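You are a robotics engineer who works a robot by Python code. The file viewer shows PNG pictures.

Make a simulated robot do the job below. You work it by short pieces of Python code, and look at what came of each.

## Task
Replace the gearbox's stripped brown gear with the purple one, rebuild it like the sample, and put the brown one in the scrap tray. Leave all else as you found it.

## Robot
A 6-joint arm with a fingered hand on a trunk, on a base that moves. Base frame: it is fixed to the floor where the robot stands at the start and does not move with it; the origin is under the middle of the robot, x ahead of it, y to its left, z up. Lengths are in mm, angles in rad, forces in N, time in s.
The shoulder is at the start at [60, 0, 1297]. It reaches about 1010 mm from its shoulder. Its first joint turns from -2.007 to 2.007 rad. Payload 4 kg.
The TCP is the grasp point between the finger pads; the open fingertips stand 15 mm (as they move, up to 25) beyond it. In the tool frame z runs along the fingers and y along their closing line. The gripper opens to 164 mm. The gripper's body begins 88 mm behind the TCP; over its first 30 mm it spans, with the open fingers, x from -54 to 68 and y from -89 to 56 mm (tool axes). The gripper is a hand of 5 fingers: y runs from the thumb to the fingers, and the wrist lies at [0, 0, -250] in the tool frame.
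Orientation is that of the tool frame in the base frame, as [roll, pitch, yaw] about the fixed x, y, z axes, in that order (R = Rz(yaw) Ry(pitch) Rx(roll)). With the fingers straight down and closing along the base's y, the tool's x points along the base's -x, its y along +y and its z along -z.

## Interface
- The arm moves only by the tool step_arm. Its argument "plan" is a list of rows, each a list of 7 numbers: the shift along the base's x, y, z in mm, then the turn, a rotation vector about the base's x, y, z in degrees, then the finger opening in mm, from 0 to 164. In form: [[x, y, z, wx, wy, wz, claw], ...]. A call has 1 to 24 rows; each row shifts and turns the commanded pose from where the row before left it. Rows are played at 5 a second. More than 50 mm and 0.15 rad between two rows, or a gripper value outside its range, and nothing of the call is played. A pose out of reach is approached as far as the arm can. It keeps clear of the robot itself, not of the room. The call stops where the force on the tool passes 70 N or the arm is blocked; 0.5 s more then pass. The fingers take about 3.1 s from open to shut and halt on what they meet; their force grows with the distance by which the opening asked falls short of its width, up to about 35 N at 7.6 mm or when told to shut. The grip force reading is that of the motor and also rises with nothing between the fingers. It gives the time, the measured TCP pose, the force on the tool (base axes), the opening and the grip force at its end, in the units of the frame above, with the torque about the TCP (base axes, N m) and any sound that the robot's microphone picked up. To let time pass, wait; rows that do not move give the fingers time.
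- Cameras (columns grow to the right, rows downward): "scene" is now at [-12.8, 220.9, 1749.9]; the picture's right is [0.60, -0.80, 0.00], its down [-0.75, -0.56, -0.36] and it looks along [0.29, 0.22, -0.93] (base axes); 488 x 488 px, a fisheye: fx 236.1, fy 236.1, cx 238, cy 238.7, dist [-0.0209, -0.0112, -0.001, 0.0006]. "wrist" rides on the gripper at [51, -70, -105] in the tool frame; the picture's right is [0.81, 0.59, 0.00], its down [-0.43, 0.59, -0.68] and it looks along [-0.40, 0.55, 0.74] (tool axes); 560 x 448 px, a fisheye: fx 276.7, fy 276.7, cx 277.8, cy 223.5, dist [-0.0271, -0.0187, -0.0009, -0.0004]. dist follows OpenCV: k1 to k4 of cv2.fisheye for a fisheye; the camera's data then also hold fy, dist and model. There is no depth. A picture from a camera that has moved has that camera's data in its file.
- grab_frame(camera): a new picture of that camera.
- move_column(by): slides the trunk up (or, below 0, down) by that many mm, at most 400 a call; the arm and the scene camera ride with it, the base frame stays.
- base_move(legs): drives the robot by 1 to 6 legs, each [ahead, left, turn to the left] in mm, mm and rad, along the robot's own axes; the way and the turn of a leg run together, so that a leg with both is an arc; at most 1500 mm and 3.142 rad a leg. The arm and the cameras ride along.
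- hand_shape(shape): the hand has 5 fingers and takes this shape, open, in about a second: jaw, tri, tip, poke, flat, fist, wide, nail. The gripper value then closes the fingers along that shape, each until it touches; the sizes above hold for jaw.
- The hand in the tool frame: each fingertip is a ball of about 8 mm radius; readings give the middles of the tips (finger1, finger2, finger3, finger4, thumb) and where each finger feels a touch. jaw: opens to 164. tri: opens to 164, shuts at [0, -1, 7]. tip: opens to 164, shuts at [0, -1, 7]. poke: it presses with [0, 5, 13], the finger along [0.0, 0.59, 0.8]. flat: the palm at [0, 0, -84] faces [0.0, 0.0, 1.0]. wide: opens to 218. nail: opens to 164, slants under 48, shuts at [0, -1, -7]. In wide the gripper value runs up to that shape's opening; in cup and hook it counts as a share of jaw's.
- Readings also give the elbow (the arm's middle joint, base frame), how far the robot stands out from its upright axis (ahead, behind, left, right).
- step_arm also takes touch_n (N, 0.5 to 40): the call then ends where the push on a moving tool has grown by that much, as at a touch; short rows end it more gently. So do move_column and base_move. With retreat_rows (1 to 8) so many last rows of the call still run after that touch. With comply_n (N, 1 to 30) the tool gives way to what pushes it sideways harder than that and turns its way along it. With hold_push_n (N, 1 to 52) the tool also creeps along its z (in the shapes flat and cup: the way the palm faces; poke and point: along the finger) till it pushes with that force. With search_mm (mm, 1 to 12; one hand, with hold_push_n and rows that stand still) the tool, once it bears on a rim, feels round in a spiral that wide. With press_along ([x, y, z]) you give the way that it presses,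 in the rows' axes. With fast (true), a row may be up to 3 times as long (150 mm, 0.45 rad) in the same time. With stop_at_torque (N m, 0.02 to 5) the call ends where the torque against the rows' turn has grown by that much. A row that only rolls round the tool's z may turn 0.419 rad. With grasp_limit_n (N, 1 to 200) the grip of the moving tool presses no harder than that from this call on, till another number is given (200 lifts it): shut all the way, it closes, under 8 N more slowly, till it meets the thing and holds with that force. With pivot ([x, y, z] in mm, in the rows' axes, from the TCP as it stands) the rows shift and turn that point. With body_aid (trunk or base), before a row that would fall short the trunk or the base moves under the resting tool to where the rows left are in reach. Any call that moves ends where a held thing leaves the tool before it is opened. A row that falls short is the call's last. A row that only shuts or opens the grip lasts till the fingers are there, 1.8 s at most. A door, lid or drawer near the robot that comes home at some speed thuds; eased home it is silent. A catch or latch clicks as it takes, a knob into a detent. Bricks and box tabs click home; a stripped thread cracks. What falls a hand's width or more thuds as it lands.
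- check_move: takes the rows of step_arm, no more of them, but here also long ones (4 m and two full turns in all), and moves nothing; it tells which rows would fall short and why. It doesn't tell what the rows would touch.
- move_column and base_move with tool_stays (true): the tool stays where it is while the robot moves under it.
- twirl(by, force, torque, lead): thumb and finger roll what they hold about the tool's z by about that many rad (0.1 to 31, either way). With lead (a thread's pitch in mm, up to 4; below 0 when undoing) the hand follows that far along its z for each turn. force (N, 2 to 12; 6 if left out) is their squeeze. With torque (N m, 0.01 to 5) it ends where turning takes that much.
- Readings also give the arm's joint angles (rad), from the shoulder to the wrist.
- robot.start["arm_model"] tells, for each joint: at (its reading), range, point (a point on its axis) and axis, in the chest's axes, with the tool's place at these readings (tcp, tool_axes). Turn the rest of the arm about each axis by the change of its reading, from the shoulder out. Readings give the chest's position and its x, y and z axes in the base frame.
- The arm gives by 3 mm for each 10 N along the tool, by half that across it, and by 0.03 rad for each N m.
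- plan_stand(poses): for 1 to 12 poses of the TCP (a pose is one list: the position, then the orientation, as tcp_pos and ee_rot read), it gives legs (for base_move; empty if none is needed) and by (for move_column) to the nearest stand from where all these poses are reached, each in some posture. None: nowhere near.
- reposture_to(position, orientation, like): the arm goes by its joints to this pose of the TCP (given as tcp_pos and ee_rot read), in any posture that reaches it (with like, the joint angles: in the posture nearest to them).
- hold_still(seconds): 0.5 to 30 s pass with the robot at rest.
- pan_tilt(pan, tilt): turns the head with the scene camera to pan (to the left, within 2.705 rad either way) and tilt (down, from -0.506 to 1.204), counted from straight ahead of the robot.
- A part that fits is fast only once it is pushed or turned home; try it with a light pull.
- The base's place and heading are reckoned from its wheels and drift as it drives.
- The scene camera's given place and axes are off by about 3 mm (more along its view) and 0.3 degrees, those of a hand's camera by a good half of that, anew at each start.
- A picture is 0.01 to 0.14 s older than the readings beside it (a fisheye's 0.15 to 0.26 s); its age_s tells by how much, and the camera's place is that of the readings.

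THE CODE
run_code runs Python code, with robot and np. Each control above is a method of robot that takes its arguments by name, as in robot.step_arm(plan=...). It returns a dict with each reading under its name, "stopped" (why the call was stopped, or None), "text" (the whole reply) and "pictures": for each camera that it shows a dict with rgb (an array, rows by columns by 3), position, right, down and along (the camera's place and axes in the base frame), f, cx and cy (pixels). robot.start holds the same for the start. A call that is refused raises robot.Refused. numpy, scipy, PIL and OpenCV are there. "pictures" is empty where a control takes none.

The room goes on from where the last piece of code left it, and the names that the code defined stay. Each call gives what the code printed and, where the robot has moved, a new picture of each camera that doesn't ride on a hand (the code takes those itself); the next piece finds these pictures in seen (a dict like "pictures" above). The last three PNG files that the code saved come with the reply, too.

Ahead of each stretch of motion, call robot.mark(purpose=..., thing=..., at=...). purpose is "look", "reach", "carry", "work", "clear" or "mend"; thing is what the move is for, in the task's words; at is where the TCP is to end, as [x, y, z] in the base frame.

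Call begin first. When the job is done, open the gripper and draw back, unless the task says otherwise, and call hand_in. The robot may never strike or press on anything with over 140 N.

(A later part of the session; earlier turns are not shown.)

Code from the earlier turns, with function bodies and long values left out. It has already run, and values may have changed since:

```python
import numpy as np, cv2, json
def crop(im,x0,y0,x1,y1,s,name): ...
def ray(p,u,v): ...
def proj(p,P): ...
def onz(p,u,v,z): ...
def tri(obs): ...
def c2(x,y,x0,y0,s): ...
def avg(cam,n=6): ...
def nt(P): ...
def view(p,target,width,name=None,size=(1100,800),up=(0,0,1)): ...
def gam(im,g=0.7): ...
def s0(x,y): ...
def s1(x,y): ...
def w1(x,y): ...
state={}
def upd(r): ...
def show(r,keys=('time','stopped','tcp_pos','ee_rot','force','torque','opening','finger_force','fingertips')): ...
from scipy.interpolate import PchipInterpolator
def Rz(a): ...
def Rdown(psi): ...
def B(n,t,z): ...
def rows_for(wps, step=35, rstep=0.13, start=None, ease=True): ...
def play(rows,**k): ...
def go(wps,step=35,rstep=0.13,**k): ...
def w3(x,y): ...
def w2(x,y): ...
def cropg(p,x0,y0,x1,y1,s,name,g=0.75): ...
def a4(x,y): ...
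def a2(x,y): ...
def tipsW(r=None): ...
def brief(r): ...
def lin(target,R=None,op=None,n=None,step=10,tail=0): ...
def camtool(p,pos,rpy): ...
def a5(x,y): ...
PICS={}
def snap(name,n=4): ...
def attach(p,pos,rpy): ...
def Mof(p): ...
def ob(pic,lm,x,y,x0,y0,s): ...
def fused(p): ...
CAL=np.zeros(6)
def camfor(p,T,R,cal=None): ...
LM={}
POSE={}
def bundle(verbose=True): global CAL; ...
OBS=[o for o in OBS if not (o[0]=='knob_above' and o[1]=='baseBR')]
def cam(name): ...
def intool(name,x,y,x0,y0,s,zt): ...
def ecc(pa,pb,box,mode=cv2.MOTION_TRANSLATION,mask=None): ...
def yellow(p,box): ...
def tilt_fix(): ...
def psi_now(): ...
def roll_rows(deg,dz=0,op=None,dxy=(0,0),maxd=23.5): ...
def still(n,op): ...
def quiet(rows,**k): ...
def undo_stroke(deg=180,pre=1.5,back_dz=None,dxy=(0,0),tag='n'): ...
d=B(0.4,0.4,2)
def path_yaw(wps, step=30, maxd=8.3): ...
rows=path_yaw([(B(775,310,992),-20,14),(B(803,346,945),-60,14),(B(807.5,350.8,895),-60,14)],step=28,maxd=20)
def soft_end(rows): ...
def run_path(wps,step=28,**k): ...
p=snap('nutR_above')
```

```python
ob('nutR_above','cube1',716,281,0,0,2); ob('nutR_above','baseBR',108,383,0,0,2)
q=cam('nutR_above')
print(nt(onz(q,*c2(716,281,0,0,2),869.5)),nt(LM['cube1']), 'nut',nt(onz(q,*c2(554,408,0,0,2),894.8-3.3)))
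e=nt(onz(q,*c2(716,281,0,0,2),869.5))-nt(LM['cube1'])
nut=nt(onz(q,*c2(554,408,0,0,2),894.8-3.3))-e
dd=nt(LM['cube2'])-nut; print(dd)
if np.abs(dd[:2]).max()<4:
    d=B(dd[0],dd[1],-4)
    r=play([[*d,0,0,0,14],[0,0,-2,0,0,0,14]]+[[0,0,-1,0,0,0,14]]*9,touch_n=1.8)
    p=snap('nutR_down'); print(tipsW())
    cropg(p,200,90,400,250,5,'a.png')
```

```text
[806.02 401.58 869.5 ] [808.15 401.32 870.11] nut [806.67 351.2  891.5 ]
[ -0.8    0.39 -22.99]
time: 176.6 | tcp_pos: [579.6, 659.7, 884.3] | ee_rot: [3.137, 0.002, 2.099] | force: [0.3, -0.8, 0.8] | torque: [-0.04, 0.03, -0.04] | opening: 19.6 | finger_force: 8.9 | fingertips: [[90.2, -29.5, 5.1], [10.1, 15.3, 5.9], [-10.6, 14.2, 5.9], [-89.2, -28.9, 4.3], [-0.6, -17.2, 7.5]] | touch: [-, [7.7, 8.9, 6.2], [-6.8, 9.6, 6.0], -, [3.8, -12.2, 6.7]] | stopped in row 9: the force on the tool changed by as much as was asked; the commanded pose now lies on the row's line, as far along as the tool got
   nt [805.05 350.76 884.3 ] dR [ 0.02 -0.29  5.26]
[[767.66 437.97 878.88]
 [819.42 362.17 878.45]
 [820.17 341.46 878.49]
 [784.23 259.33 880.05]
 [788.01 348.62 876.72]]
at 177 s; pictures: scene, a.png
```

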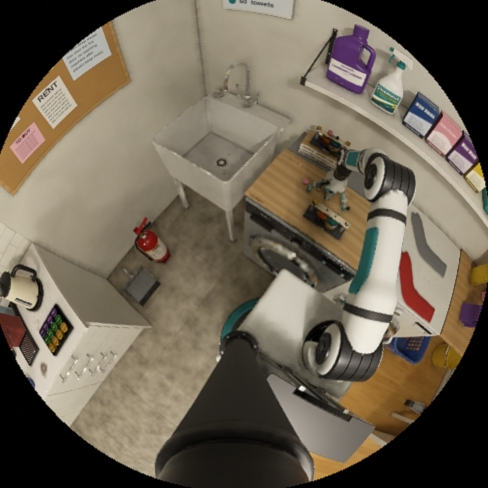

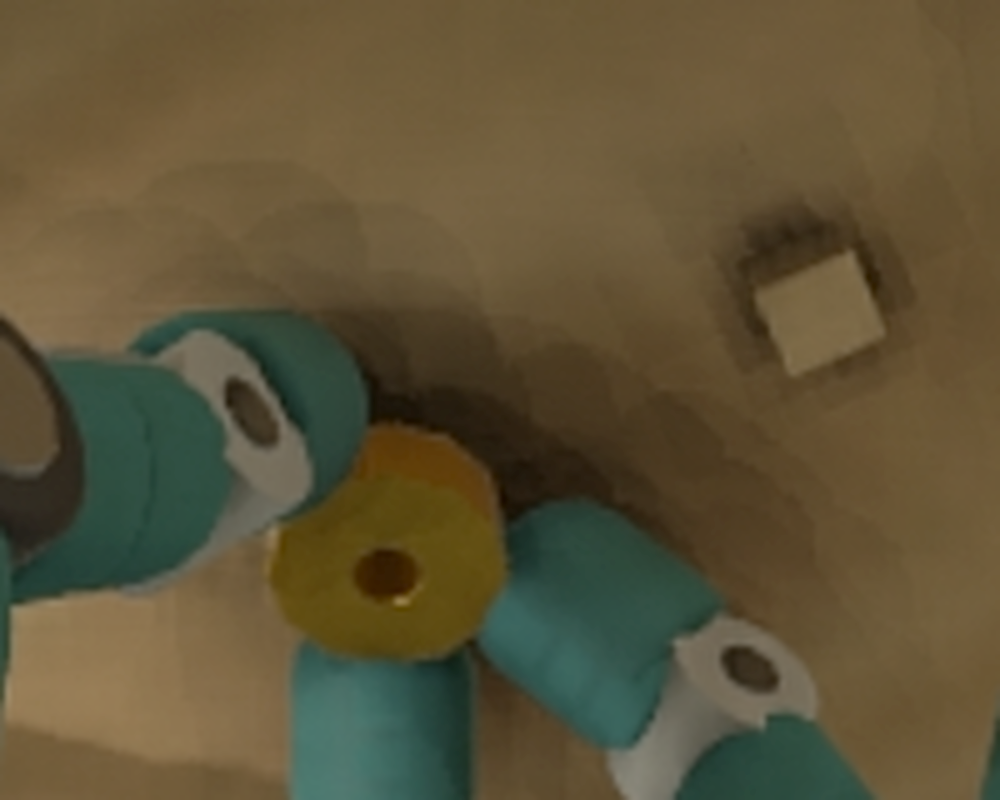

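```python
robot.mark(purpose="clear",thing="gearbox's right nut",at=[580,660,905])
r=play([[0,0,0,0,0,0,20],[0,0,0.3,0,0,0,24],[0,0,0.7,0,0,0,28],[0,0,1,0,0,0,33],[0,0,4,0,0,0,37],[0,0,8,0,0,0,40],[0,0,10,0,0,0,44]])
p=snap('nutR_rel'); cropg(p,200,90,400,250,5,'a.png')
def run_path(wps,step=28,extra=[],**k):
    rows=soft_end(path_yaw(wps,step,8.2))+extra
    while len(rows)>24:
        quiet(rows[:20],**k); rows=rows[20:]
    return play(rows,**k)
robot.mark(purpose="reach",thing="gearbox's left nut",at=[round(x) for x in B(682,380,962)])
r=run_path([(B(800,353,965),-68,70),(B(770,360,1000),-100,110)])
r=upd(robot.hand_shape(shape='jaw')); state['open']=r['opening']; brief(r)
p=snap('mid1'); crop(p['rgb'],0,0,560,448,2,'b.png')
```

```text
time: 178.9 | tcp_pos: [580.7, 658.3, 908.2] | ee_rot: [3.137, 0.002, 2.099] | force: [-0.4, -0.6, -0.4] | torque: [-0.02, 0.02, -0.02] | opening: 43.9 | finger_force: 0.0 | fingertips: [[112.2, -37.0, -10.4], [18.0, 24.3, 7.0], [-17.0, 23.6, 5.9], [-112.5, -37.3, -11.5], [0.5, -30.4, 7.0]]
   nt [805.45 349.03 908.2 ] dR [ 0.02 -0.29  5.26]
time: 181.2 | tcp_pos: [541.9, 654.2, 999.5] | ee_rot: [3.142, 0.003, 1.399] | force: [-0.5, -1.1, 0.9] | torque: [-0.02, 0.01, -0.02] | opening: 102.9 | finger_force: 0.0 | fingertips: [[112.2, -37.0, -10.4], [35.0, 46.6, 6.7], [-35.7, 47.9, 7.3], [-112.5, -37.3, -11.5], [0.3, -59.7, 6.6]]
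   nt [768.59 361.81 999.5 ] dR [ -0.18   0.   -34.84]
time: 182.2 | tcp_pos: [542.1, 654.2, 999.5] | ee_rot: [-3.141, 0.003, 1.4] | force: [1.1, 0.4, -0.3] | torque: [-0.03, 0.01, -0.01] | opening: 161.7 | finger_force: 0.1 | fingertips: [[87.1, -28.8, 5.6], [52.9, 72.1, 7.5], [-52.8, 72.6, 6.9], [-85.5, -28.1, 6.0], [0.0, -91.0, 6.9]]
   nt [768.77 361.72 999.5 ] dR [ -0.18   0.01 -34.79]
at 182 s; pictures: scene, a.png, b.png
```

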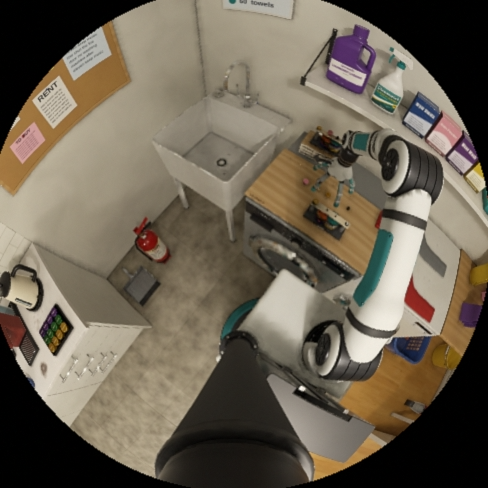

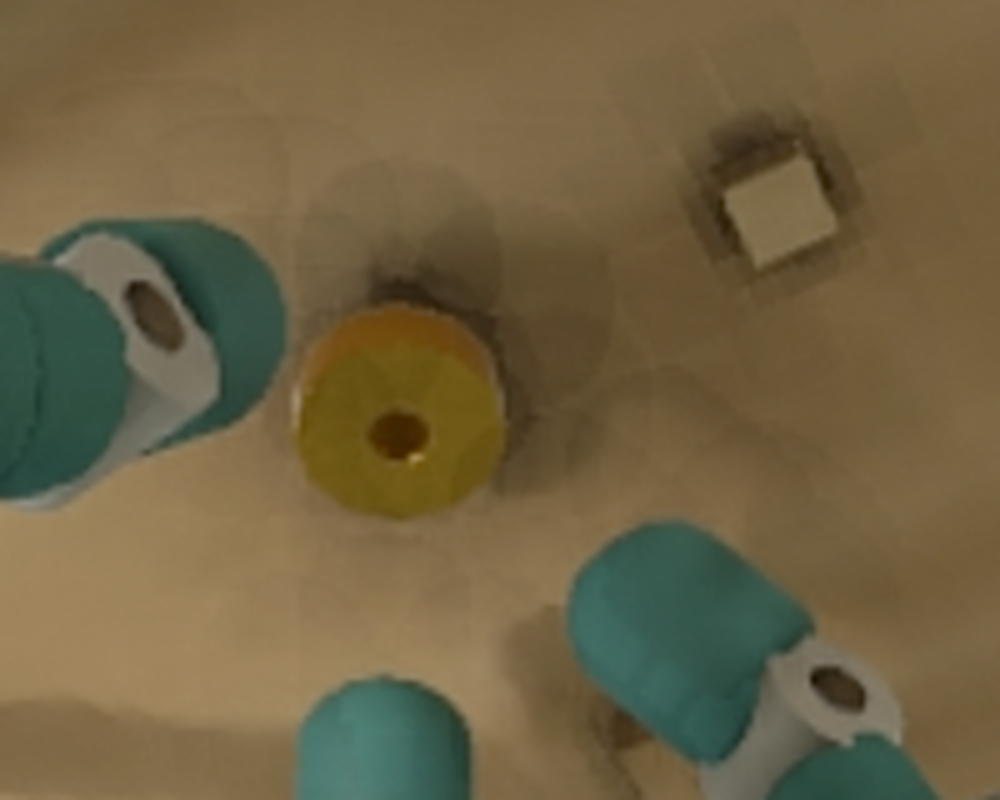

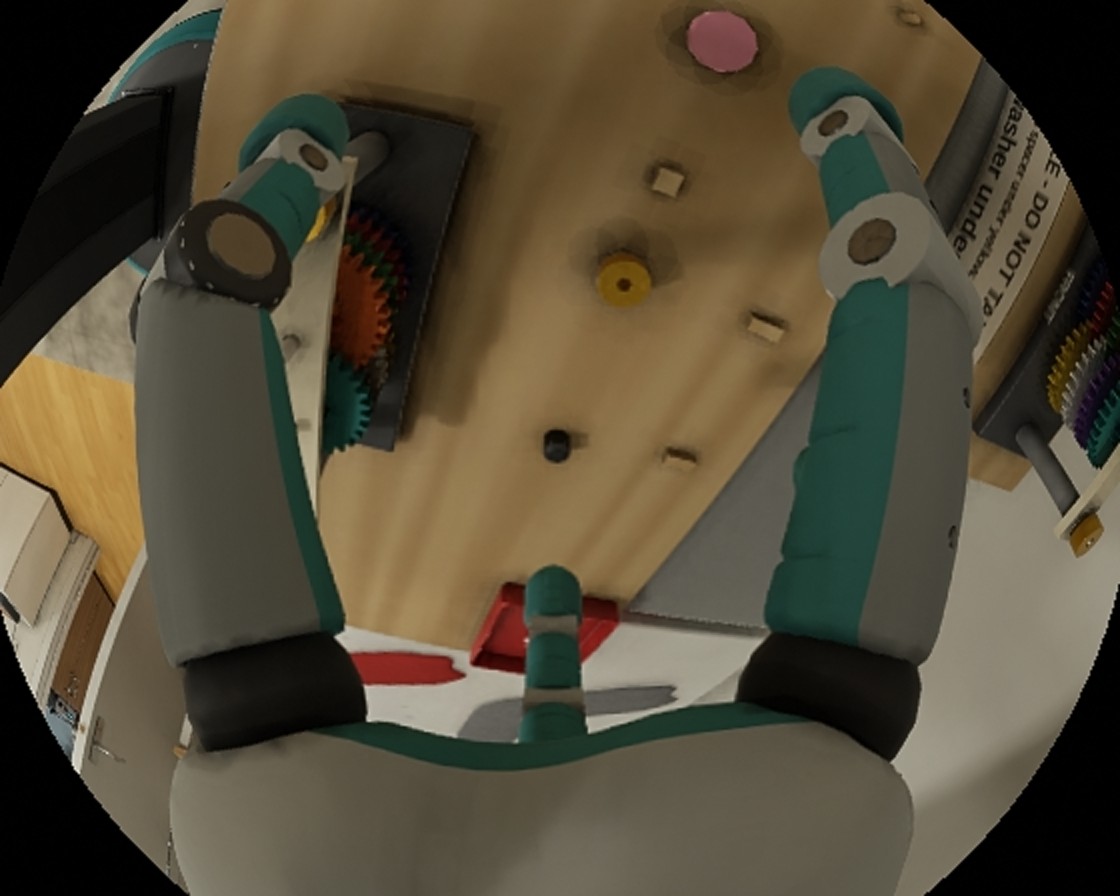

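```python
for lm,x,y in [('cube1',668,182),('nutRP',624,285),('knobP',722,42),('capP',557,451),('rail1',680,463),('rail2',766,329),('baseBL',472,129),('baseBR',391,450)]: ob('mid1',lm,x,y,0,0,2)
ob('nutR_rel','nutRP',400,435,200,90,5); ob('nutR_rel','cube1',780,212,200,90,5); ob('nutR_down','cube1',821,314,200,90,5)
ob('knob_rel','knobP',407,497,180,90,4); ob('knob_rel','cube1',103,688,180,90,4)
bundle(False); print(CAL,{k:nt(v) for k,v in LM.items()})
r=run_path([(B(705,376,995),-170,60),(B(682.3,380,978),-195,46)],extra=[[0,0,-6,0,0,0,46],[0,0,-6,0,0,0,46],[0,0,-4,0,0,0,46]])
p=snap('nutL_pre'); print(tipsW()); print(nt(fused(p)[0]), r['joint angles'])
cropg(p,180,90,420,300,5,'a.png')
```

```text
[ 0.1  -0.69 -1.82 -2.37  0.25 -4.21] {'studR': array([681.89, 222.65, 958.3 ]), 'studL': array([682.31, 379.69, 957.32]), 'pink': array([681.96, 322.24, 963.84]), 'black': array([682.31, 279.41, 958.31]), 'baseFR': array([643.1 , 206.27, 872.85]), 'baseFL': array([642.96, 395.73, 868.41]), 'brFR': array([669.41, 208.95, 944.96]), 'brFL': array([670.88, 393.65, 940.14]), 'cube2': array([808.02, 351.32, 869.3 ]), 'cube1': array([807.87, 401.33, 870.01]), 'baseBR': array([721.12, 206.7 , 873.48]), 'shL': array([681.68, 322.32, 955.69]), 'shR': array([682.16, 280.05, 955.47]), 'brBR': array([695.2 , 209.41, 944.44]), 'rail1': array([885.16, 251.53, 871.51]), 'rail2': array([887.86, 351.37, 868.98]), 'capP': array([813.01, 239.78, 875.76]), 'baseBL': array([720.12, 395.62, 869.77]), 'nutRP': array([803.8 , 353.05, 886.54]), 'knobP': array([799.1 , 469.65, 876.89])}
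time: 185.9 | tcp_pos: [457.5, 633.8, 962.4] | ee_rot: [-3.142, 0.008, -0.261] | force: [0.2, 0.1, -0.3] | torque: [0.0, 0.0, -0.01] | opening: 47.5 | finger_force: 0.0 | fingertips: [[28.7, -10.8, 6.0], [18.8, 25.1, 6.7], [-17.9, 24.8, 6.8], [-30.2, -9.3, 6.4], [0.0, -31.6, 6.4]]
   nt [683.52 379.22 962.4 ] dR [  -0.46    0.35 -129.95]
[[712.39 369.02 956.17]
 [681.69 347.94 955.56]
 [653.81 371.82 955.75]
 [666.38 405.82 956.24]
 [703.84 403.42 955.99]]
[684.32 380.98 962.22] [-0.471, 0.784, 0.0, 1.735, 0.014, 0.623, 2.731]
at 186 s; pictures: scene, a.png
```

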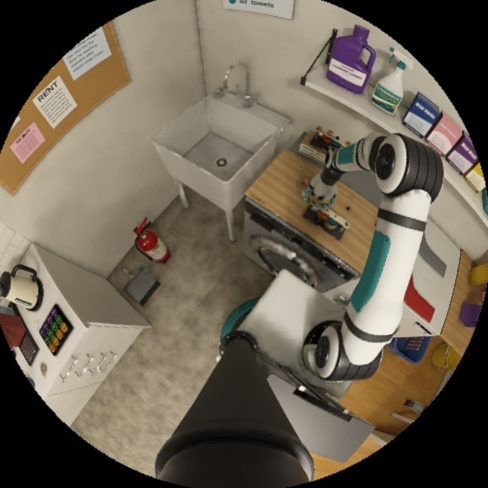

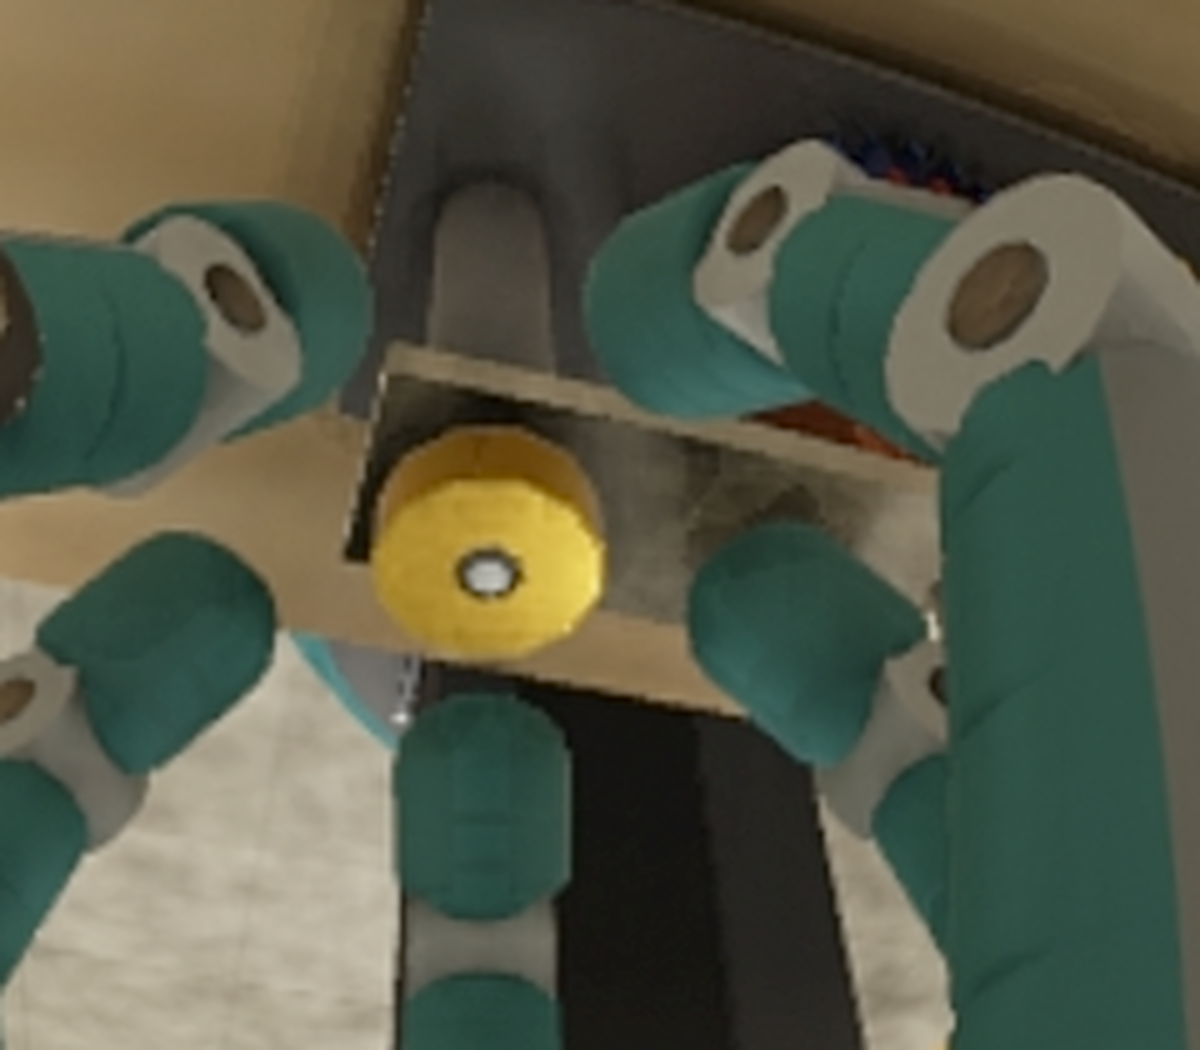

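```python
ob('nutL_pre','studL',490,575,180,90,5); ob('nutL_pre','brBL',385,374,180,90,5); ob('nutL_pre','brFL',343,559,180,90,5); ob('nutL_pre','baseFL',337,412,180,90,5)
OBS=[o for o in OBS if not (o[1]=='brFL' and o[0] in('W2','W4','W5'))]
bundle(False); print(CAL,nt(LM['studL']),nt(POSE['nutL_pre'][0]))
o=intool('nutL_pre',490,575,180,90,5,4.9); dW=state['R']@np.array([o[0]-0.2,o[1]-0.4,0]); print(o,nt(dW))
robot.mark(purpose="work",thing="gearbox's left nut",at=[456,633,962])
w=tilt_fix()*0.8
r=play([[dW[0],dW[1],-0.8,*w,36],[0,0,0,0,0,0,28]]+still(3,14),grasp_limit_n=12)
p=snap('nutL_grip',2); cropg(p,220,140,340,250,6,'a.png')
r=play([[0,0,0,0,0,5,14],[0,0,0,0,0,10,14]]+roll_rows(305,0.9,14)+still(3,14),stop_at_torque=0.9)
p=snap('nutL_1',2); cropg(p,220,140,340,250,6,'b.png'); print(r['joint angles'],psi_now())
```

```text
[-0.02 -1.05 -2.08 -2.22  1.38 -5.21] [682.19 379.7  957.09] [684.88 381.15 961.77]
[-1.05  3.02  4.9 ] [-2.64 -1.19  0.01]
time: 188.0 | tcp_pos: [454.5, 632.4, 961.2] | ee_rot: [3.139, -0.001, -0.268] | force: [0.1, 0.2, 0.3] | mean force: [0.09, -0.42, 0.03] | torque: [0.01, -0.02, 0.05] | opening: 22.8 | finger_force: 8.5 | fingertips: [[17.0, -5.5, 6.4], [9.1, 13.9, 6.3], [-9.5, 12.6, 5.5], [-15.9, -4.9, 4.8], [0.1, -17.5, 6.2]] | touch: [[12.0, -4.3, 6.6], [6.9, 7.4, 5.8], [-6.4, 8.5, 4.5], [-10.7, -2.8, 5.6], [2.0, -12.9, 6.0]]
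   nt [680.21 379.23 961.2 ] dR [  -0.07   -0.19 -130.36]
time: 191.8 | tcp_pos: [453.2, 633.6, 961.0] | ee_rot: [3.137, -0.006, -0.956] | force: [-3.2, 1.1, -1.6] | mean force: [-4.08, 1.64, -1.13] | torque: [0.02, 0.01, -0.06] | opening: 22.3 | finger_force: 12.0 | fingertips: [[17.0, -5.5, 6.4], [9.1, 13.9, 6.3], [-9.3, 12.5, 5.7], [-16.1, -3.6, 5.6], [0.1, -17.5, 6.2]] | touch: [[11.1, -3.4, 6.3], [7.9, 8.9, 6.1], [-6.1, 7.6, 5.9], [-11.7, -1.6, 5.1], [1.8, -12.4, 5.8]]
   nt [679.54 380.86 961.  ] dR [  -0.08   -0.64 -169.77]
[-0.478, 0.78, 0.0, 1.744, -0.007, 0.623, -2.833] 125.22365594586141
at 192 s; pictures: scene, a.png, b.png
```

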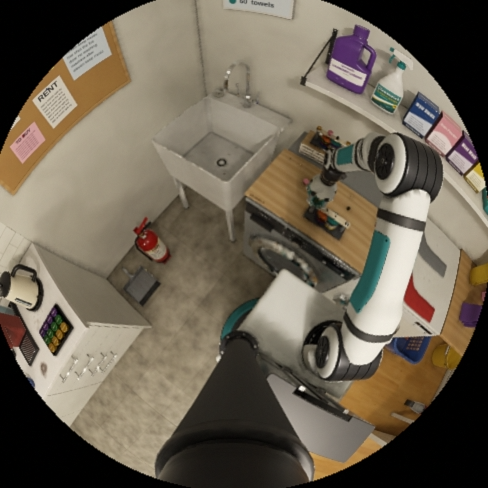

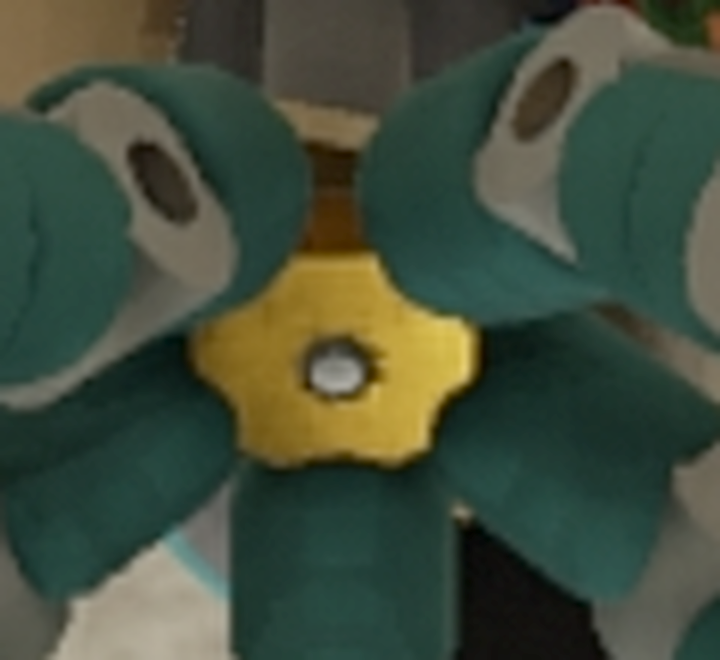

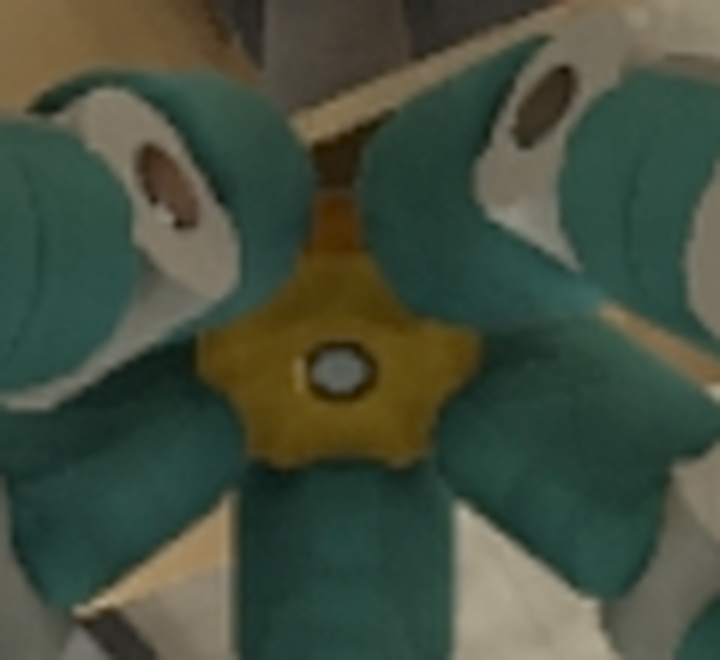

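```python
def hole(p):
    # centroid of the brass seen between the fingers
    return yellow(p,(250,170,305,230))
def stroke5(pre=0.0,dxy=(0,0),deg=320,back_dz=0.0,tag='n'):
    rise=deg/360.
    r=quiet([[0,0,0,0,0,0,27],[0,0,0,0,0,0,32]]+roll_rows(-deg,back_dz,32,dxy))
    p0=snap(tag+'_0',1); y0=yellow(p0,(245,165,310,235)); z0=nt(state['pos'])
    r=quiet(still(2,14)+roll_rows(deg,pre+rise,14)+still(3,14),grasp_limit_n=10)
    p1=snap(tag+'_1',2); y1=yellow(p1,(245,165,310,235))
    f=np.array(r['mean force'])
    print('t %.0f'%r['time'],z0,nt(state['pos']),'F',nt(f),'open %.1f'%r['opening'],'start',np.round(y0,1),'end',np.round(y1,1),r['stopped'],r.get('heard'))
    return f
f=stroke5(dxy=(-0.3,0.3),back_dz=-0.5)
f=stroke5()
f=stroke5()
cropg(PICS['n_0'],220,140,340,250,6,'a.png')
cropg(PICS['n_1'],220,140,340,250,6,'b.png')
```

```text
t 201 [681.81 379.58 961.9 ] [681.78 379.04 962.3 ] F [-0.52  0.39  0.31] open 21.2 start [ 275.4  194.6 2062.9] end [ 274.6  198.9 1238.3] None None
t 210 [681.2  379.21 963.7 ] [679.74 378.45 965.  ] F [-0.27 -2.28 -1.63] open 21.1 start [ 275.1  195.4 2032.9] end [ 273.9  201.9 1069.7] None None
t 220 [681.27 379.83 965.7 ] [681.54 379.93 965.8 ] F [ 0.36 -1.06  0.23] open 20.4 start [ 275.3  194.8 1880.2] end [ 275.4  200.2 1016.3] None None
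at 220 s; pictures: scene, a.png, b.png
```

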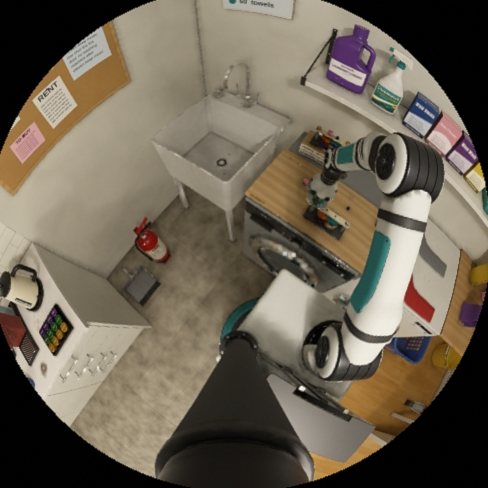

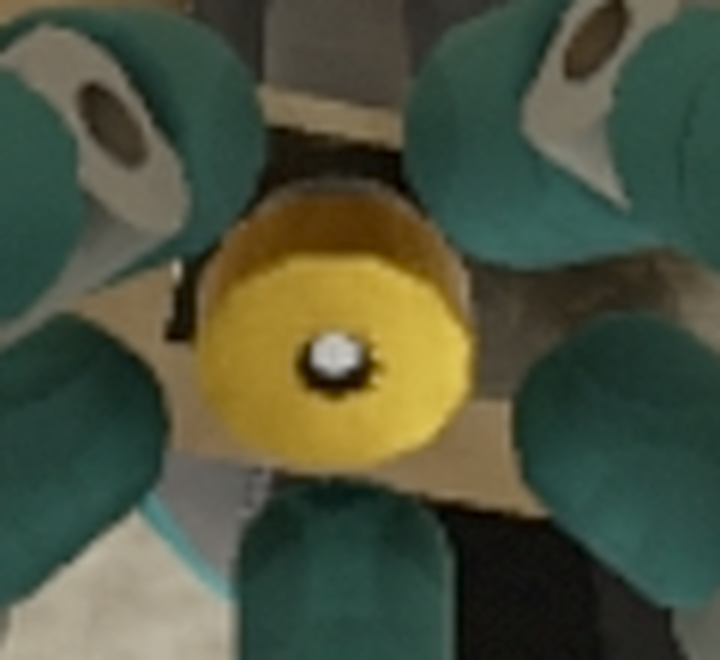

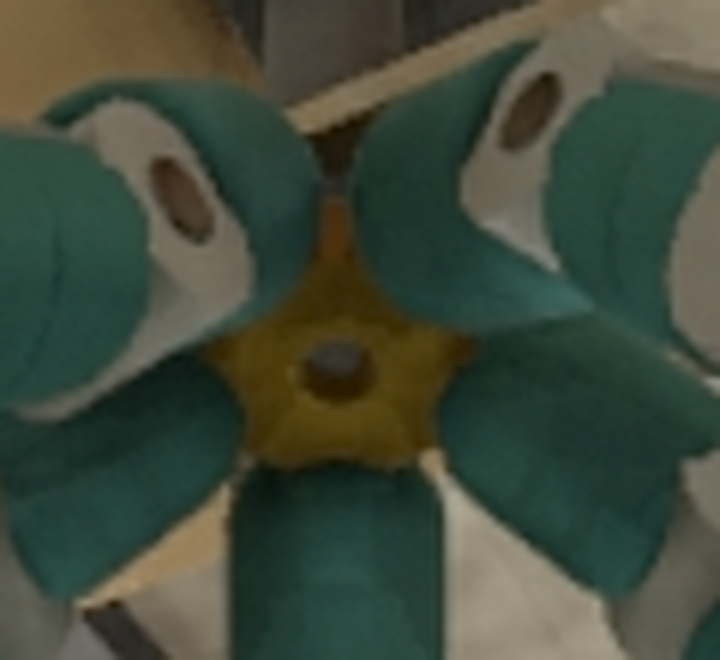

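```python
f=stroke5(pre=1.5,back_dz=-2.0,dxy=(0,-0.2))
cropg(PICS['n_0'],220,140,340,250,6,'a.png')
cropg(PICS['n_1'],220,140,340,250,6,'b.png')
brief(state['r'])
```

```text
t 228 [680.78 377.85 965.2 ] [678.7  378.83 968.5 ] F [-1.8   0.99 -0.15] open 22.3 start [ 274.7  195.8 1942.8] end [ 274.2  200.4 1203.8] None None
time: 228.4 | tcp_pos: [453.3, 631.4, 968.5] | ee_rot: [3.137, -0.002, -0.965] | force: [-0.4, -0.6, -0.3] | mean force: [-2.05, 0.13, -0.15] | torque: [-0.04, 0.04, -0.02] | opening: 22.3 | finger_force: 9.9 | fingertips: [[16.2, -5.6, 6.0], [8.9, 13.2, 5.9], [-9.2, 14.3, 6.3], [-15.4, -6.1, 4.6], [0.3, -16.6, 5.1]] | touch: [[10.9, -3.5, 5.5], [6.1, 7.9, 5.8], [-7.3, 10.1, 6.0], [-11.1, -4.2, 5.1], [-0.7, -12.5, 5.2]]
   nt [678.7  378.83 968.5 ] dR [  -0.26   -0.34 -170.29]
at 228 s; pictures: scene, a.png, b.png
```

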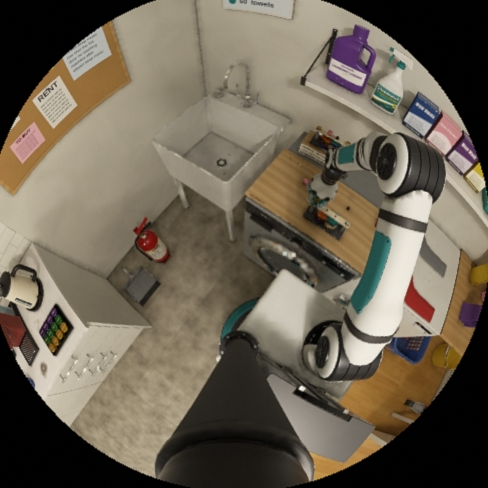

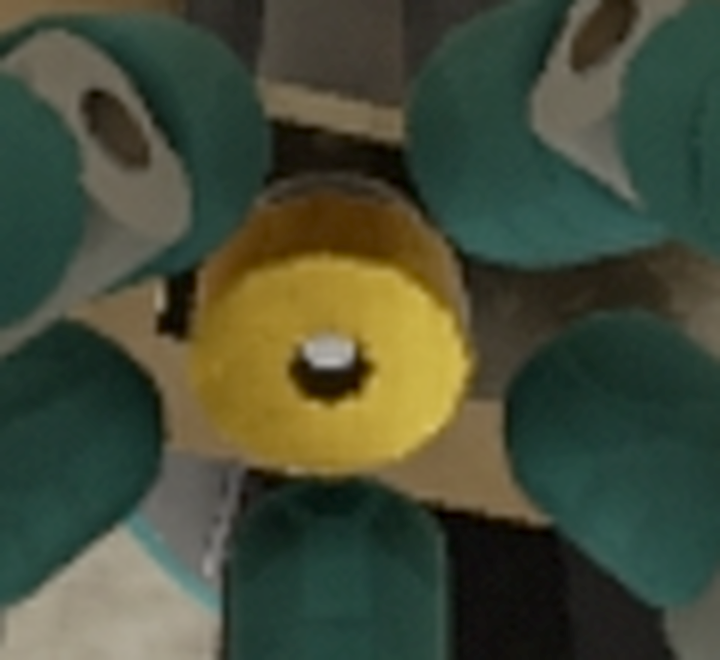

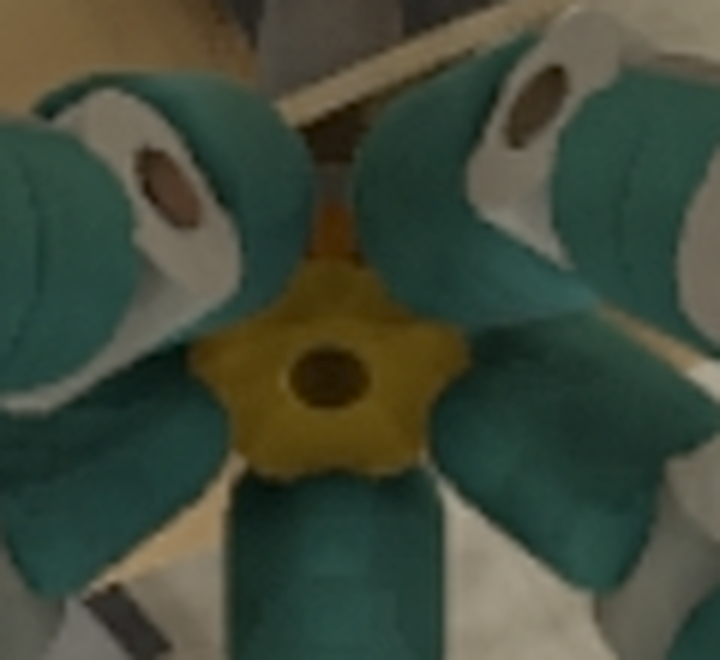

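```python
robot.mark(purpose="carry",thing="gearbox's left nut",at=[round(x) for x in B(808,401,886)])
r=play([[-0.4,0,2,0,0,0,14],[0,0,3,0,0,0,14],[0,0,4,0,0,0,14],[0,0,5,0,0,0,14],[0,0,5,0,0,0,14]],touch_n=6)
p=snap('nutL_up',3); crop(p['rgb'],0,0,560,448,2,'a.png')
if not r['stopped']:
    r=run_path([(B(745,392,990),85,14),(B(800,400,945),50,14),(B(808.5,401.3,897),45,14)])
    p=snap('nutL_above'); crop(p['rgb'],0,0,560,448,2,'b.png'); print(nt(fused(p)[0]))
```

```text
time: 229.8 | tcp_pos: [455.3, 631.3, 987.6] | ee_rot: [3.139, -0.002, -0.967] | force: [-0.1, 0.2, -0.5] | torque: [0.03, -0.06, -0.04] | opening: 22.3 | finger_force: 10.2 | fingertips: [[16.2, -5.6, 6.0], [8.9, 13.2, 5.9], [-9.2, 14.3, 6.3], [-15.4, -6.1, 4.6], [0.3, -16.6, 5.1]] | touch: [[10.9, -3.0, 6.5], [5.7, 8.6, 5.4], [-7.1, 9.2, 5.3], [-11.2, -5.2, 4.7], [-1.2, -12.4, 4.3]]
   nt [680.47 377.89 987.6 ] dR [  -0.11   -0.26 -170.4 ]
time: 232.9 | tcp_pos: [561.9, 707.8, 895.5] | ee_rot: [3.138, -0.003, -2.35] | force: [0.5, -0.3, -0.1] | torque: [0.01, 0.0, -0.04] | opening: 22.5 | finger_force: 9.9 | fingertips: [[15.6, -5.8, 5.1], [8.9, 13.2, 5.9], [-9.2, 14.3, 6.3], [-15.5, -4.2, 4.3], [0.3, -16.6, 5.1]] | touch: [[10.8, -2.3, 4.7], [6.1, 8.9, 6.6], [-7.2, 8.7, 5.9], [-10.7, -4.2, 4.8], [-1.2, -11.2, 4.7]]
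   nt [809.48 401.82 895.5 ] dR [  0.27   0.16 110.35]
[810.39 401.57 895.9 ]
at 233 s; pictures: scene, a.png, b.png
```

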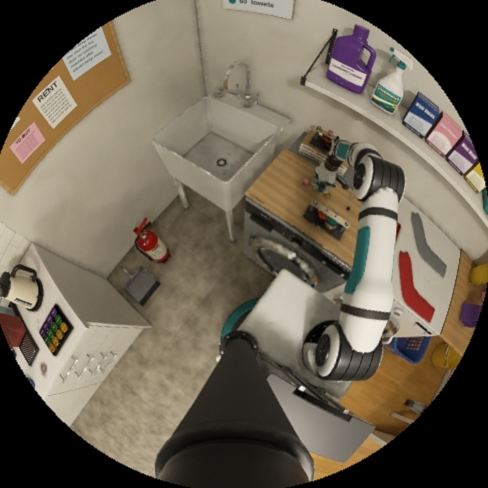

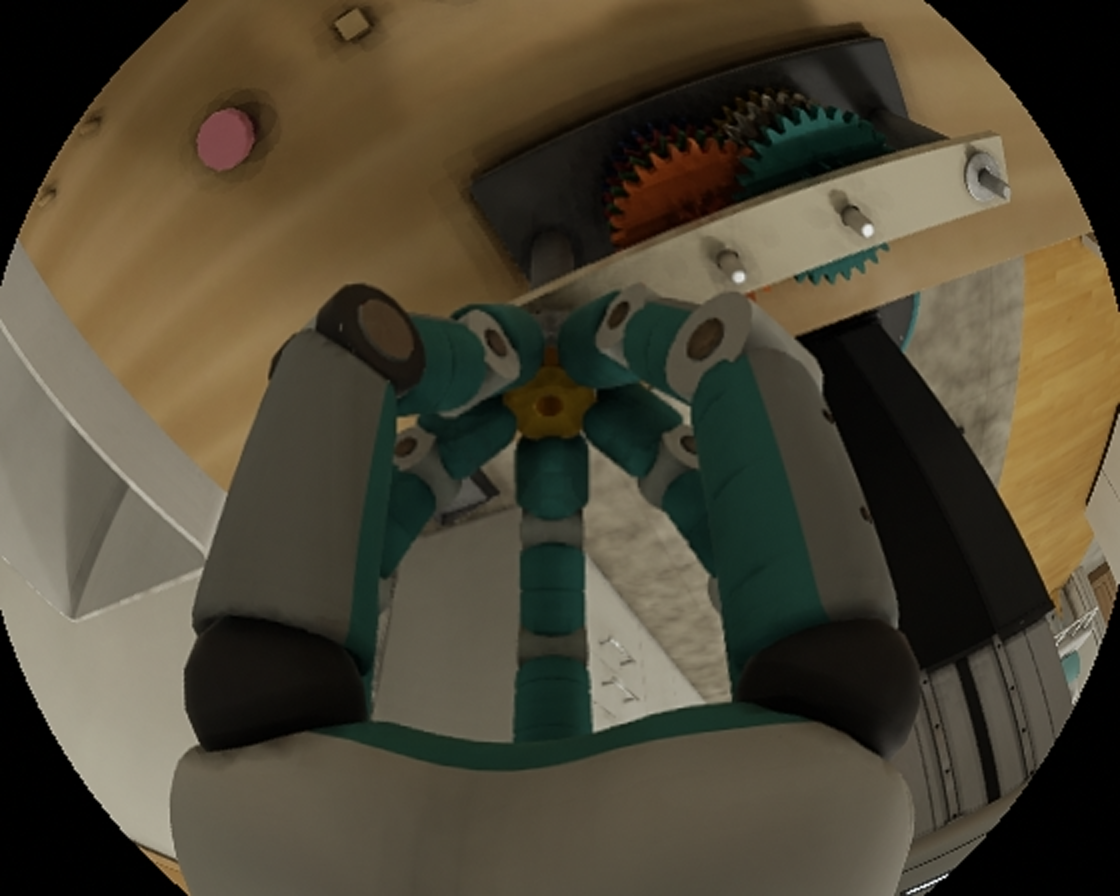

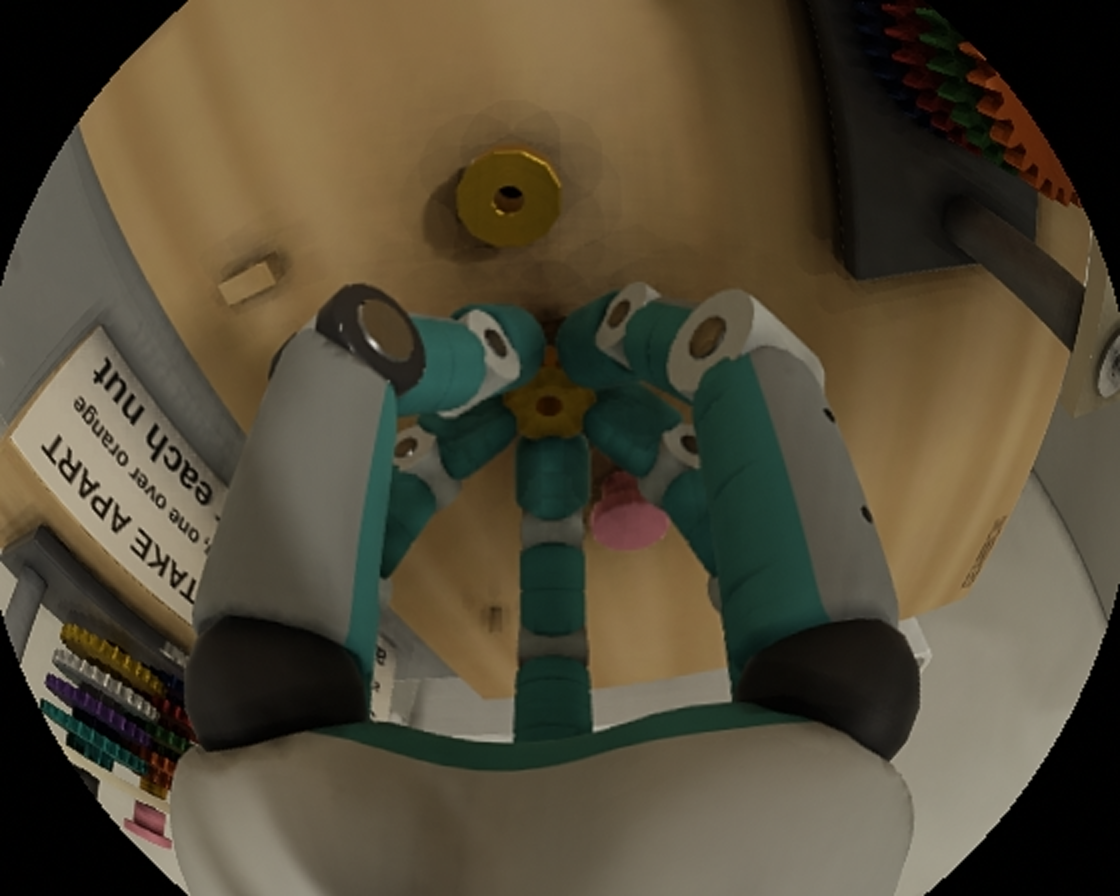

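```python
for lm,x,y in [('cube1',352,24),('knobP',223,140),('baseBL',473,186),('baseBR',882,38),('shL',739,276),('shR',867,230),('studR',1007,193),('brBR',1000,141)]: ob('nutL_up',lm,x,y,0,0,2)
for lm,x,y in [('nutRP',509,200),('rail2',247,284),('baseBL',856,279),('knobP',630,527)]: ob('nutL_above',lm,x,y,0,0,2)
bundle()
q=cam('nutL_above'); z=POSE['nutL_above'][0][2]
print('nut',nt(onz(q,*c2(549,405,0,0,2),z-3.3)), intool('nutL_above',549,405,0,0,2,3.3))
```

```text
cal [-0.32 -0.49 -1.87 -1.05  2.65 -3.83] cost 194.65221807991094 tool pts [[1.08 0.9  2.15]]
studR [681.86 222.51 958.25] [('W4', [0.3, 0.2]), ('W2', [-0.0, -0.4]), ('cap_pre', [0.9, 0.6]), ('nutR_pre', [-0.1, 0.2]), ('cap_up', [-0.5, -1.0]), ('cap_grip', [-0.2, 0.2]), ('nutL_up', [-0.5, 0.3])]
studL [682.4  379.43 957.26] [('W4', [-0.2, -0.2]), ('W2', [-0.4, 0.1]), ('W5', [-0.2, 0.1]), ('W6', [-0.0, 0.1]), ('W7', [0.3, -0.1]), ('nutL_pre', [-0.1, 0.0])]
pink [681.84 322.03 963.99] [('W4', [-0.3, 0.4]), ('W2', [0.2, -0.1]), ('W5', [0.3, -0.2]), ('W6', [0.0, -0.0])]
black [682.17 279.26 958.41] [('W4', [0.3, -0.0]), ('W2', [-0.5, 0.4]), ('W5', [-0.1, 0.2]), ('W6', [-0.2, 0.3]), ('cap_pre', [-0.3, -0.1]), ('cap_grip', [0.2, -0.6])]
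baseFR [642.89 206.34 872.82] [('W4', [-0.0, -0.3]), ('W2', [-0.1, 0.1]), ('nutR_pre', [-0.2, -0.1]), ('cap_up', [0.4, 0.3]), ('nutR_t2', [0.1, 0.1])]
baseFL [642.46 395.92 869.55] [('W4', [0.7, -0.1]), ('W2', [0.3, -0.5]), ('knob_above', [-0.6, -0.1]), ('nutL_pre', [0.3, -0.5])]
brFR [669.23 209.01 945.17] [('W4', [-0.4, -0.8]), ('W2', [0.1, 0.2]), ('nutR_pre', [0.2, 0.3]), ('nutR_t2', [0.1, -0.1])]
cube2 [807.87 351.21 869.2 ] [('W4', [-0.5, -0.2]), ('W2', [-0.6, 0.4]), ('W5', [0.0, -0.2]), ('W6', [0.1, -0.3]), ('W7', [-0.1, 0.1]), ('cap_pre', [-0.2, 0.2]), ('W3', [0.0, -0.1]), ('nutR_t2', [-0.6, 0.3])]
cube1 [807.74 401.13 870.13] [('W3', [-0.6, -1.1]), ('W4', [-0.0, 0.6]), ('W2', [-0.1, 0.4]), ('knob_down2', [0.2, -0.1]), ('knob_above', [0.2, -0.4]), ('nutR_t2', [0.1, 0.0]), ('nutR_above', [0.1, 0.1]), ('mid1', [0.7, 0.3]), ('nutR_rel', [0.1, 0.2]), ('nutR_down', [0.1, 0.2]), ('knob_rel', [-1.1, -0.6]), ('nutL_up', [-0.1, 0.0])]
baseBL [719.14 395.77 870.73] [('knob_above', [-0.2, 0.0]), ('mid1', [-2.1, -0.1]), ('nutL_up', [-0.5, -0.2]), ('nutL_above', [-0.4, -0.0])]
baseBR [721.32 206.92 872.65] [('W2', [0.2, -0.6]), ('nutR_t2', [-0.4, 0.0]), ('nutR_above', [0.2, 0.3]), ('mid1', [0.9, -0.2]), ('nutL_up', [0.4, 1.5])]
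shR [681.99 280.01 955.7 ] [('nutR_pre', [-0.0, -0.1]), ('nutR_t2', [-0.0, 0.1]), ('nutL_up', [0.1, -0.2])]
shL [681.58 322.01 955.94] [('cap_pre', [-0.1, -0.3]), ('cap_grip', [-0.3, 0.1]), ('cap_up', [0.1, 0.2]), ('nutR_t2', [-0.2, 0.2]), ('nutL_up', [-0.2, -0.0])]
brBR [694.87 209.46 944.77] [('nutR_t2', [0.3, 0.1]), ('W2', [0.3, 0.2]), ('nutL_up', [0.1, -0.8])]
rail1 [885.09 251.55 871.31] [('nutR_t2', [0.5, -0.0]), ('W4', [0.6, 0.2]), ('W3', [0.3, 1.5]), ('mid1', [-1.6, -0.2])]
rail2 [887.76 351.01 868.66] [('nutR_t2', [0.5, -0.6]), ('knob_above', [0.1, 0.3]), ('W2', [0.6, -0.0]), ('mid1', [-0.4, -0.0]), ('nutL_above', [-0.1, 0.3])]
capP [813.05 239.83 875.54] [('nutR_t2', [-0.1, -0.1]), ('cap_rel', [0.0, -0.3]), ('mid1', [0.1, 0.5])]
nutRP [805.68 351.45 882.37] [('mid1', [0.4, 0.2]), ('nutR_rel', [-0.3, -0.2]), ('nutL_above', [0.0, 0.1])]
knobP [800.13 470.83 879.11] [('mid1', [-0.0, -0.3]), ('knob_rel', [2.9, 1.7]), ('nutL_up', [1.3, 0.0]), ('nutL_above', [1.4, -0.9])]
W2 [ 653.82  197.01 1038.81] [-0.01  0.28  0.27  0.72  0.15 -0.08]
W3 [867.29 465.9  981.6 ] [-0.41 -1.44  0.24 -1.23 -0.14  0.85]
W4 [ 684.18  319.6  1013.3 ] [-0.09  0.34 -0.09  1.41 -0.06 -0.97]
W5 [681.73 320.71 965.42] [-0.11 -0.12 -0.3  -0.29  0.24  0.24]
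W6 [681.69 320.64 964.82] [ 0.14 -0.38  0.36 -0.11  0.36  0.36]
W7 [681.   321.33 994.15] [-0.09  0.97  0.17  0.16 -0.04 -0.21]
cap_grip [681.46 278.55 958.56] [-0.85 -0.86 -0.66 -0.19 -0.08  0.03]
cap_pre [679.31 278.55 959.35] [ 0.3  -0.17 -0.11 -0.59 -0.4   0.54]
cap_rel [815.75 236.46 894.44] [-0.96  0.22 -0.52  0.02  0.08  0.  ]
cap_up [681.36 278.11 982.6 ] [-0.12 -0.15 -0.48  0.61 -0.23 -0.44]
knob_above [790.4  468.31 892.35] [-1.16 -0.19  0.86 -0.74  0.46  0.25]
knob_down2 [791.6  470.12 875.15] [-0.04  0.45 -0.32  0.13  0.1   0.11]
knob_rel [793.34 470.53 877.81] [ 1.14  1.06  2.02  0.2   0.22 -0.9 ]
mid1 [768.66 361.55 999.42] [ 0.08 -0.61  0.21 -0.2   0.24  0.18]
nutL_above [810.1  401.96 895.04] [-0.43  0.23 -0.86 -0.21 -0.94  1.73]
nutL_pre [685.04 380.93 961.74] [ 0.67  0.26 -0.48 -0.01 -0.78  0.03]
nutL_up [681.2  379.01 983.66] [-0.03  0.24 -3.1  -0.6   0.6  -0.65]
nutR_above [807.04 350.95 895.17] [ 1.31  0.4   0.36 -0.07 -0.08  0.53]
nutR_down [805.07 351.14 884.53] [ 0.52  0.18  0.33  0.12 -0.01 -0.17]
nutR_pre [679.15 219.66 961.24] [ 0.78 -0.23  0.78 -0.33  0.07  0.23]
nutR_rel [805.22 349.47 907.85] [-0.13 -0.29 -0.02  0.08  0.03 -0.18]
nutR_t2 [681.99 223.07 964.24] [-0.18 -0.48  0.27 -0.41  0.94 -1.2 ]
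nut [810.94 402.16 891.74] [-0.87 -0.12  3.3 ]
at 233 s; pictures: none, as the robot has not moved
```

```python
OBS=[o for o in OBS if not (o[0]=='knob_rel' and o[1]=='knobP') and not (o[0]=='mid1' and o[1]=='baseBL')]
d=B(-2.9,-0.9,-4)
r=play([[*d,0,0,0,14],[0,0,-2,0,0,0,14]]+[[0,0,-1,0,0,0,14]]*9,touch_n=1.8)
p=snap('nutL_down'); cropg(p,200,60,400,280,4,'a.png')
if r['stopped']:
    robot.mark(purpose="clear",thing="gearbox's left nut",at=[559,706,910])
    r=play([[0,0,0,0,0,0,20],[0,0,0.3,0,0,0,24],[0,0,0.7,0,0,0,28],[0,0,1,0,0,0,32],[0,0,4,0,0,0,35],[0,0,8,0,0,0,38],[0,0,10,0,0,0,44],[0,0,0,0,0,0,48]])
    p=snap('nutL_rel'); cropg(p,200,60,400,280,4,'b.png')
```

```text
time: 235.3 | tcp_pos: [559.3, 706.9, 886.8] | ee_rot: [3.138, 0.001, -2.346] | force: [0.1, -0.2, 0.7] | torque: [0.01, -0.03, -0.02] | opening: 22.5 | finger_force: 9.7 | fingertips: [[15.6, -5.8, 5.1], [8.9, 13.2, 5.9], [-9.2, 14.3, 6.3], [-16.4, -6.0, 5.9], [0.3, -16.6, 5.1]] | touch: [[10.9, -3.1, 5.3], [4.9, 8.4, 5.3], [-7.1, 8.6, 6.7], [-10.7, -5.2, 6.1], [-1.6, -11.7, 5.5]] | stopped in row 10: the force on the tool changed by as much as was asked; the commanded pose now lies on the row's line, as far along as the tool got
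   nt [806.74 402.11 886.8 ] dR [  0.23  -0.11 110.58]
time: 237.9 | tcp_pos: [558.5, 705.7, 909.0] | ee_rot: [3.138, -0.001, -2.346] | force: [-0.2, 0.1, -0.4] | torque: [0.0, 0.02, 0.01] | opening: 48.8 | finger_force: 0.1 | fingertips: [[30.4, -10.1, 6.1], [19.4, 26.1, 8.2], [-18.6, 26.0, 6.0], [-29.5, -9.7, 5.8], [0.1, -31.9, 6.5]]
   nt [805.51 401.37 909.  ] dR [  0.25   0.03 110.58]
at 238 s; pictures: scene, a.png, b.png
```

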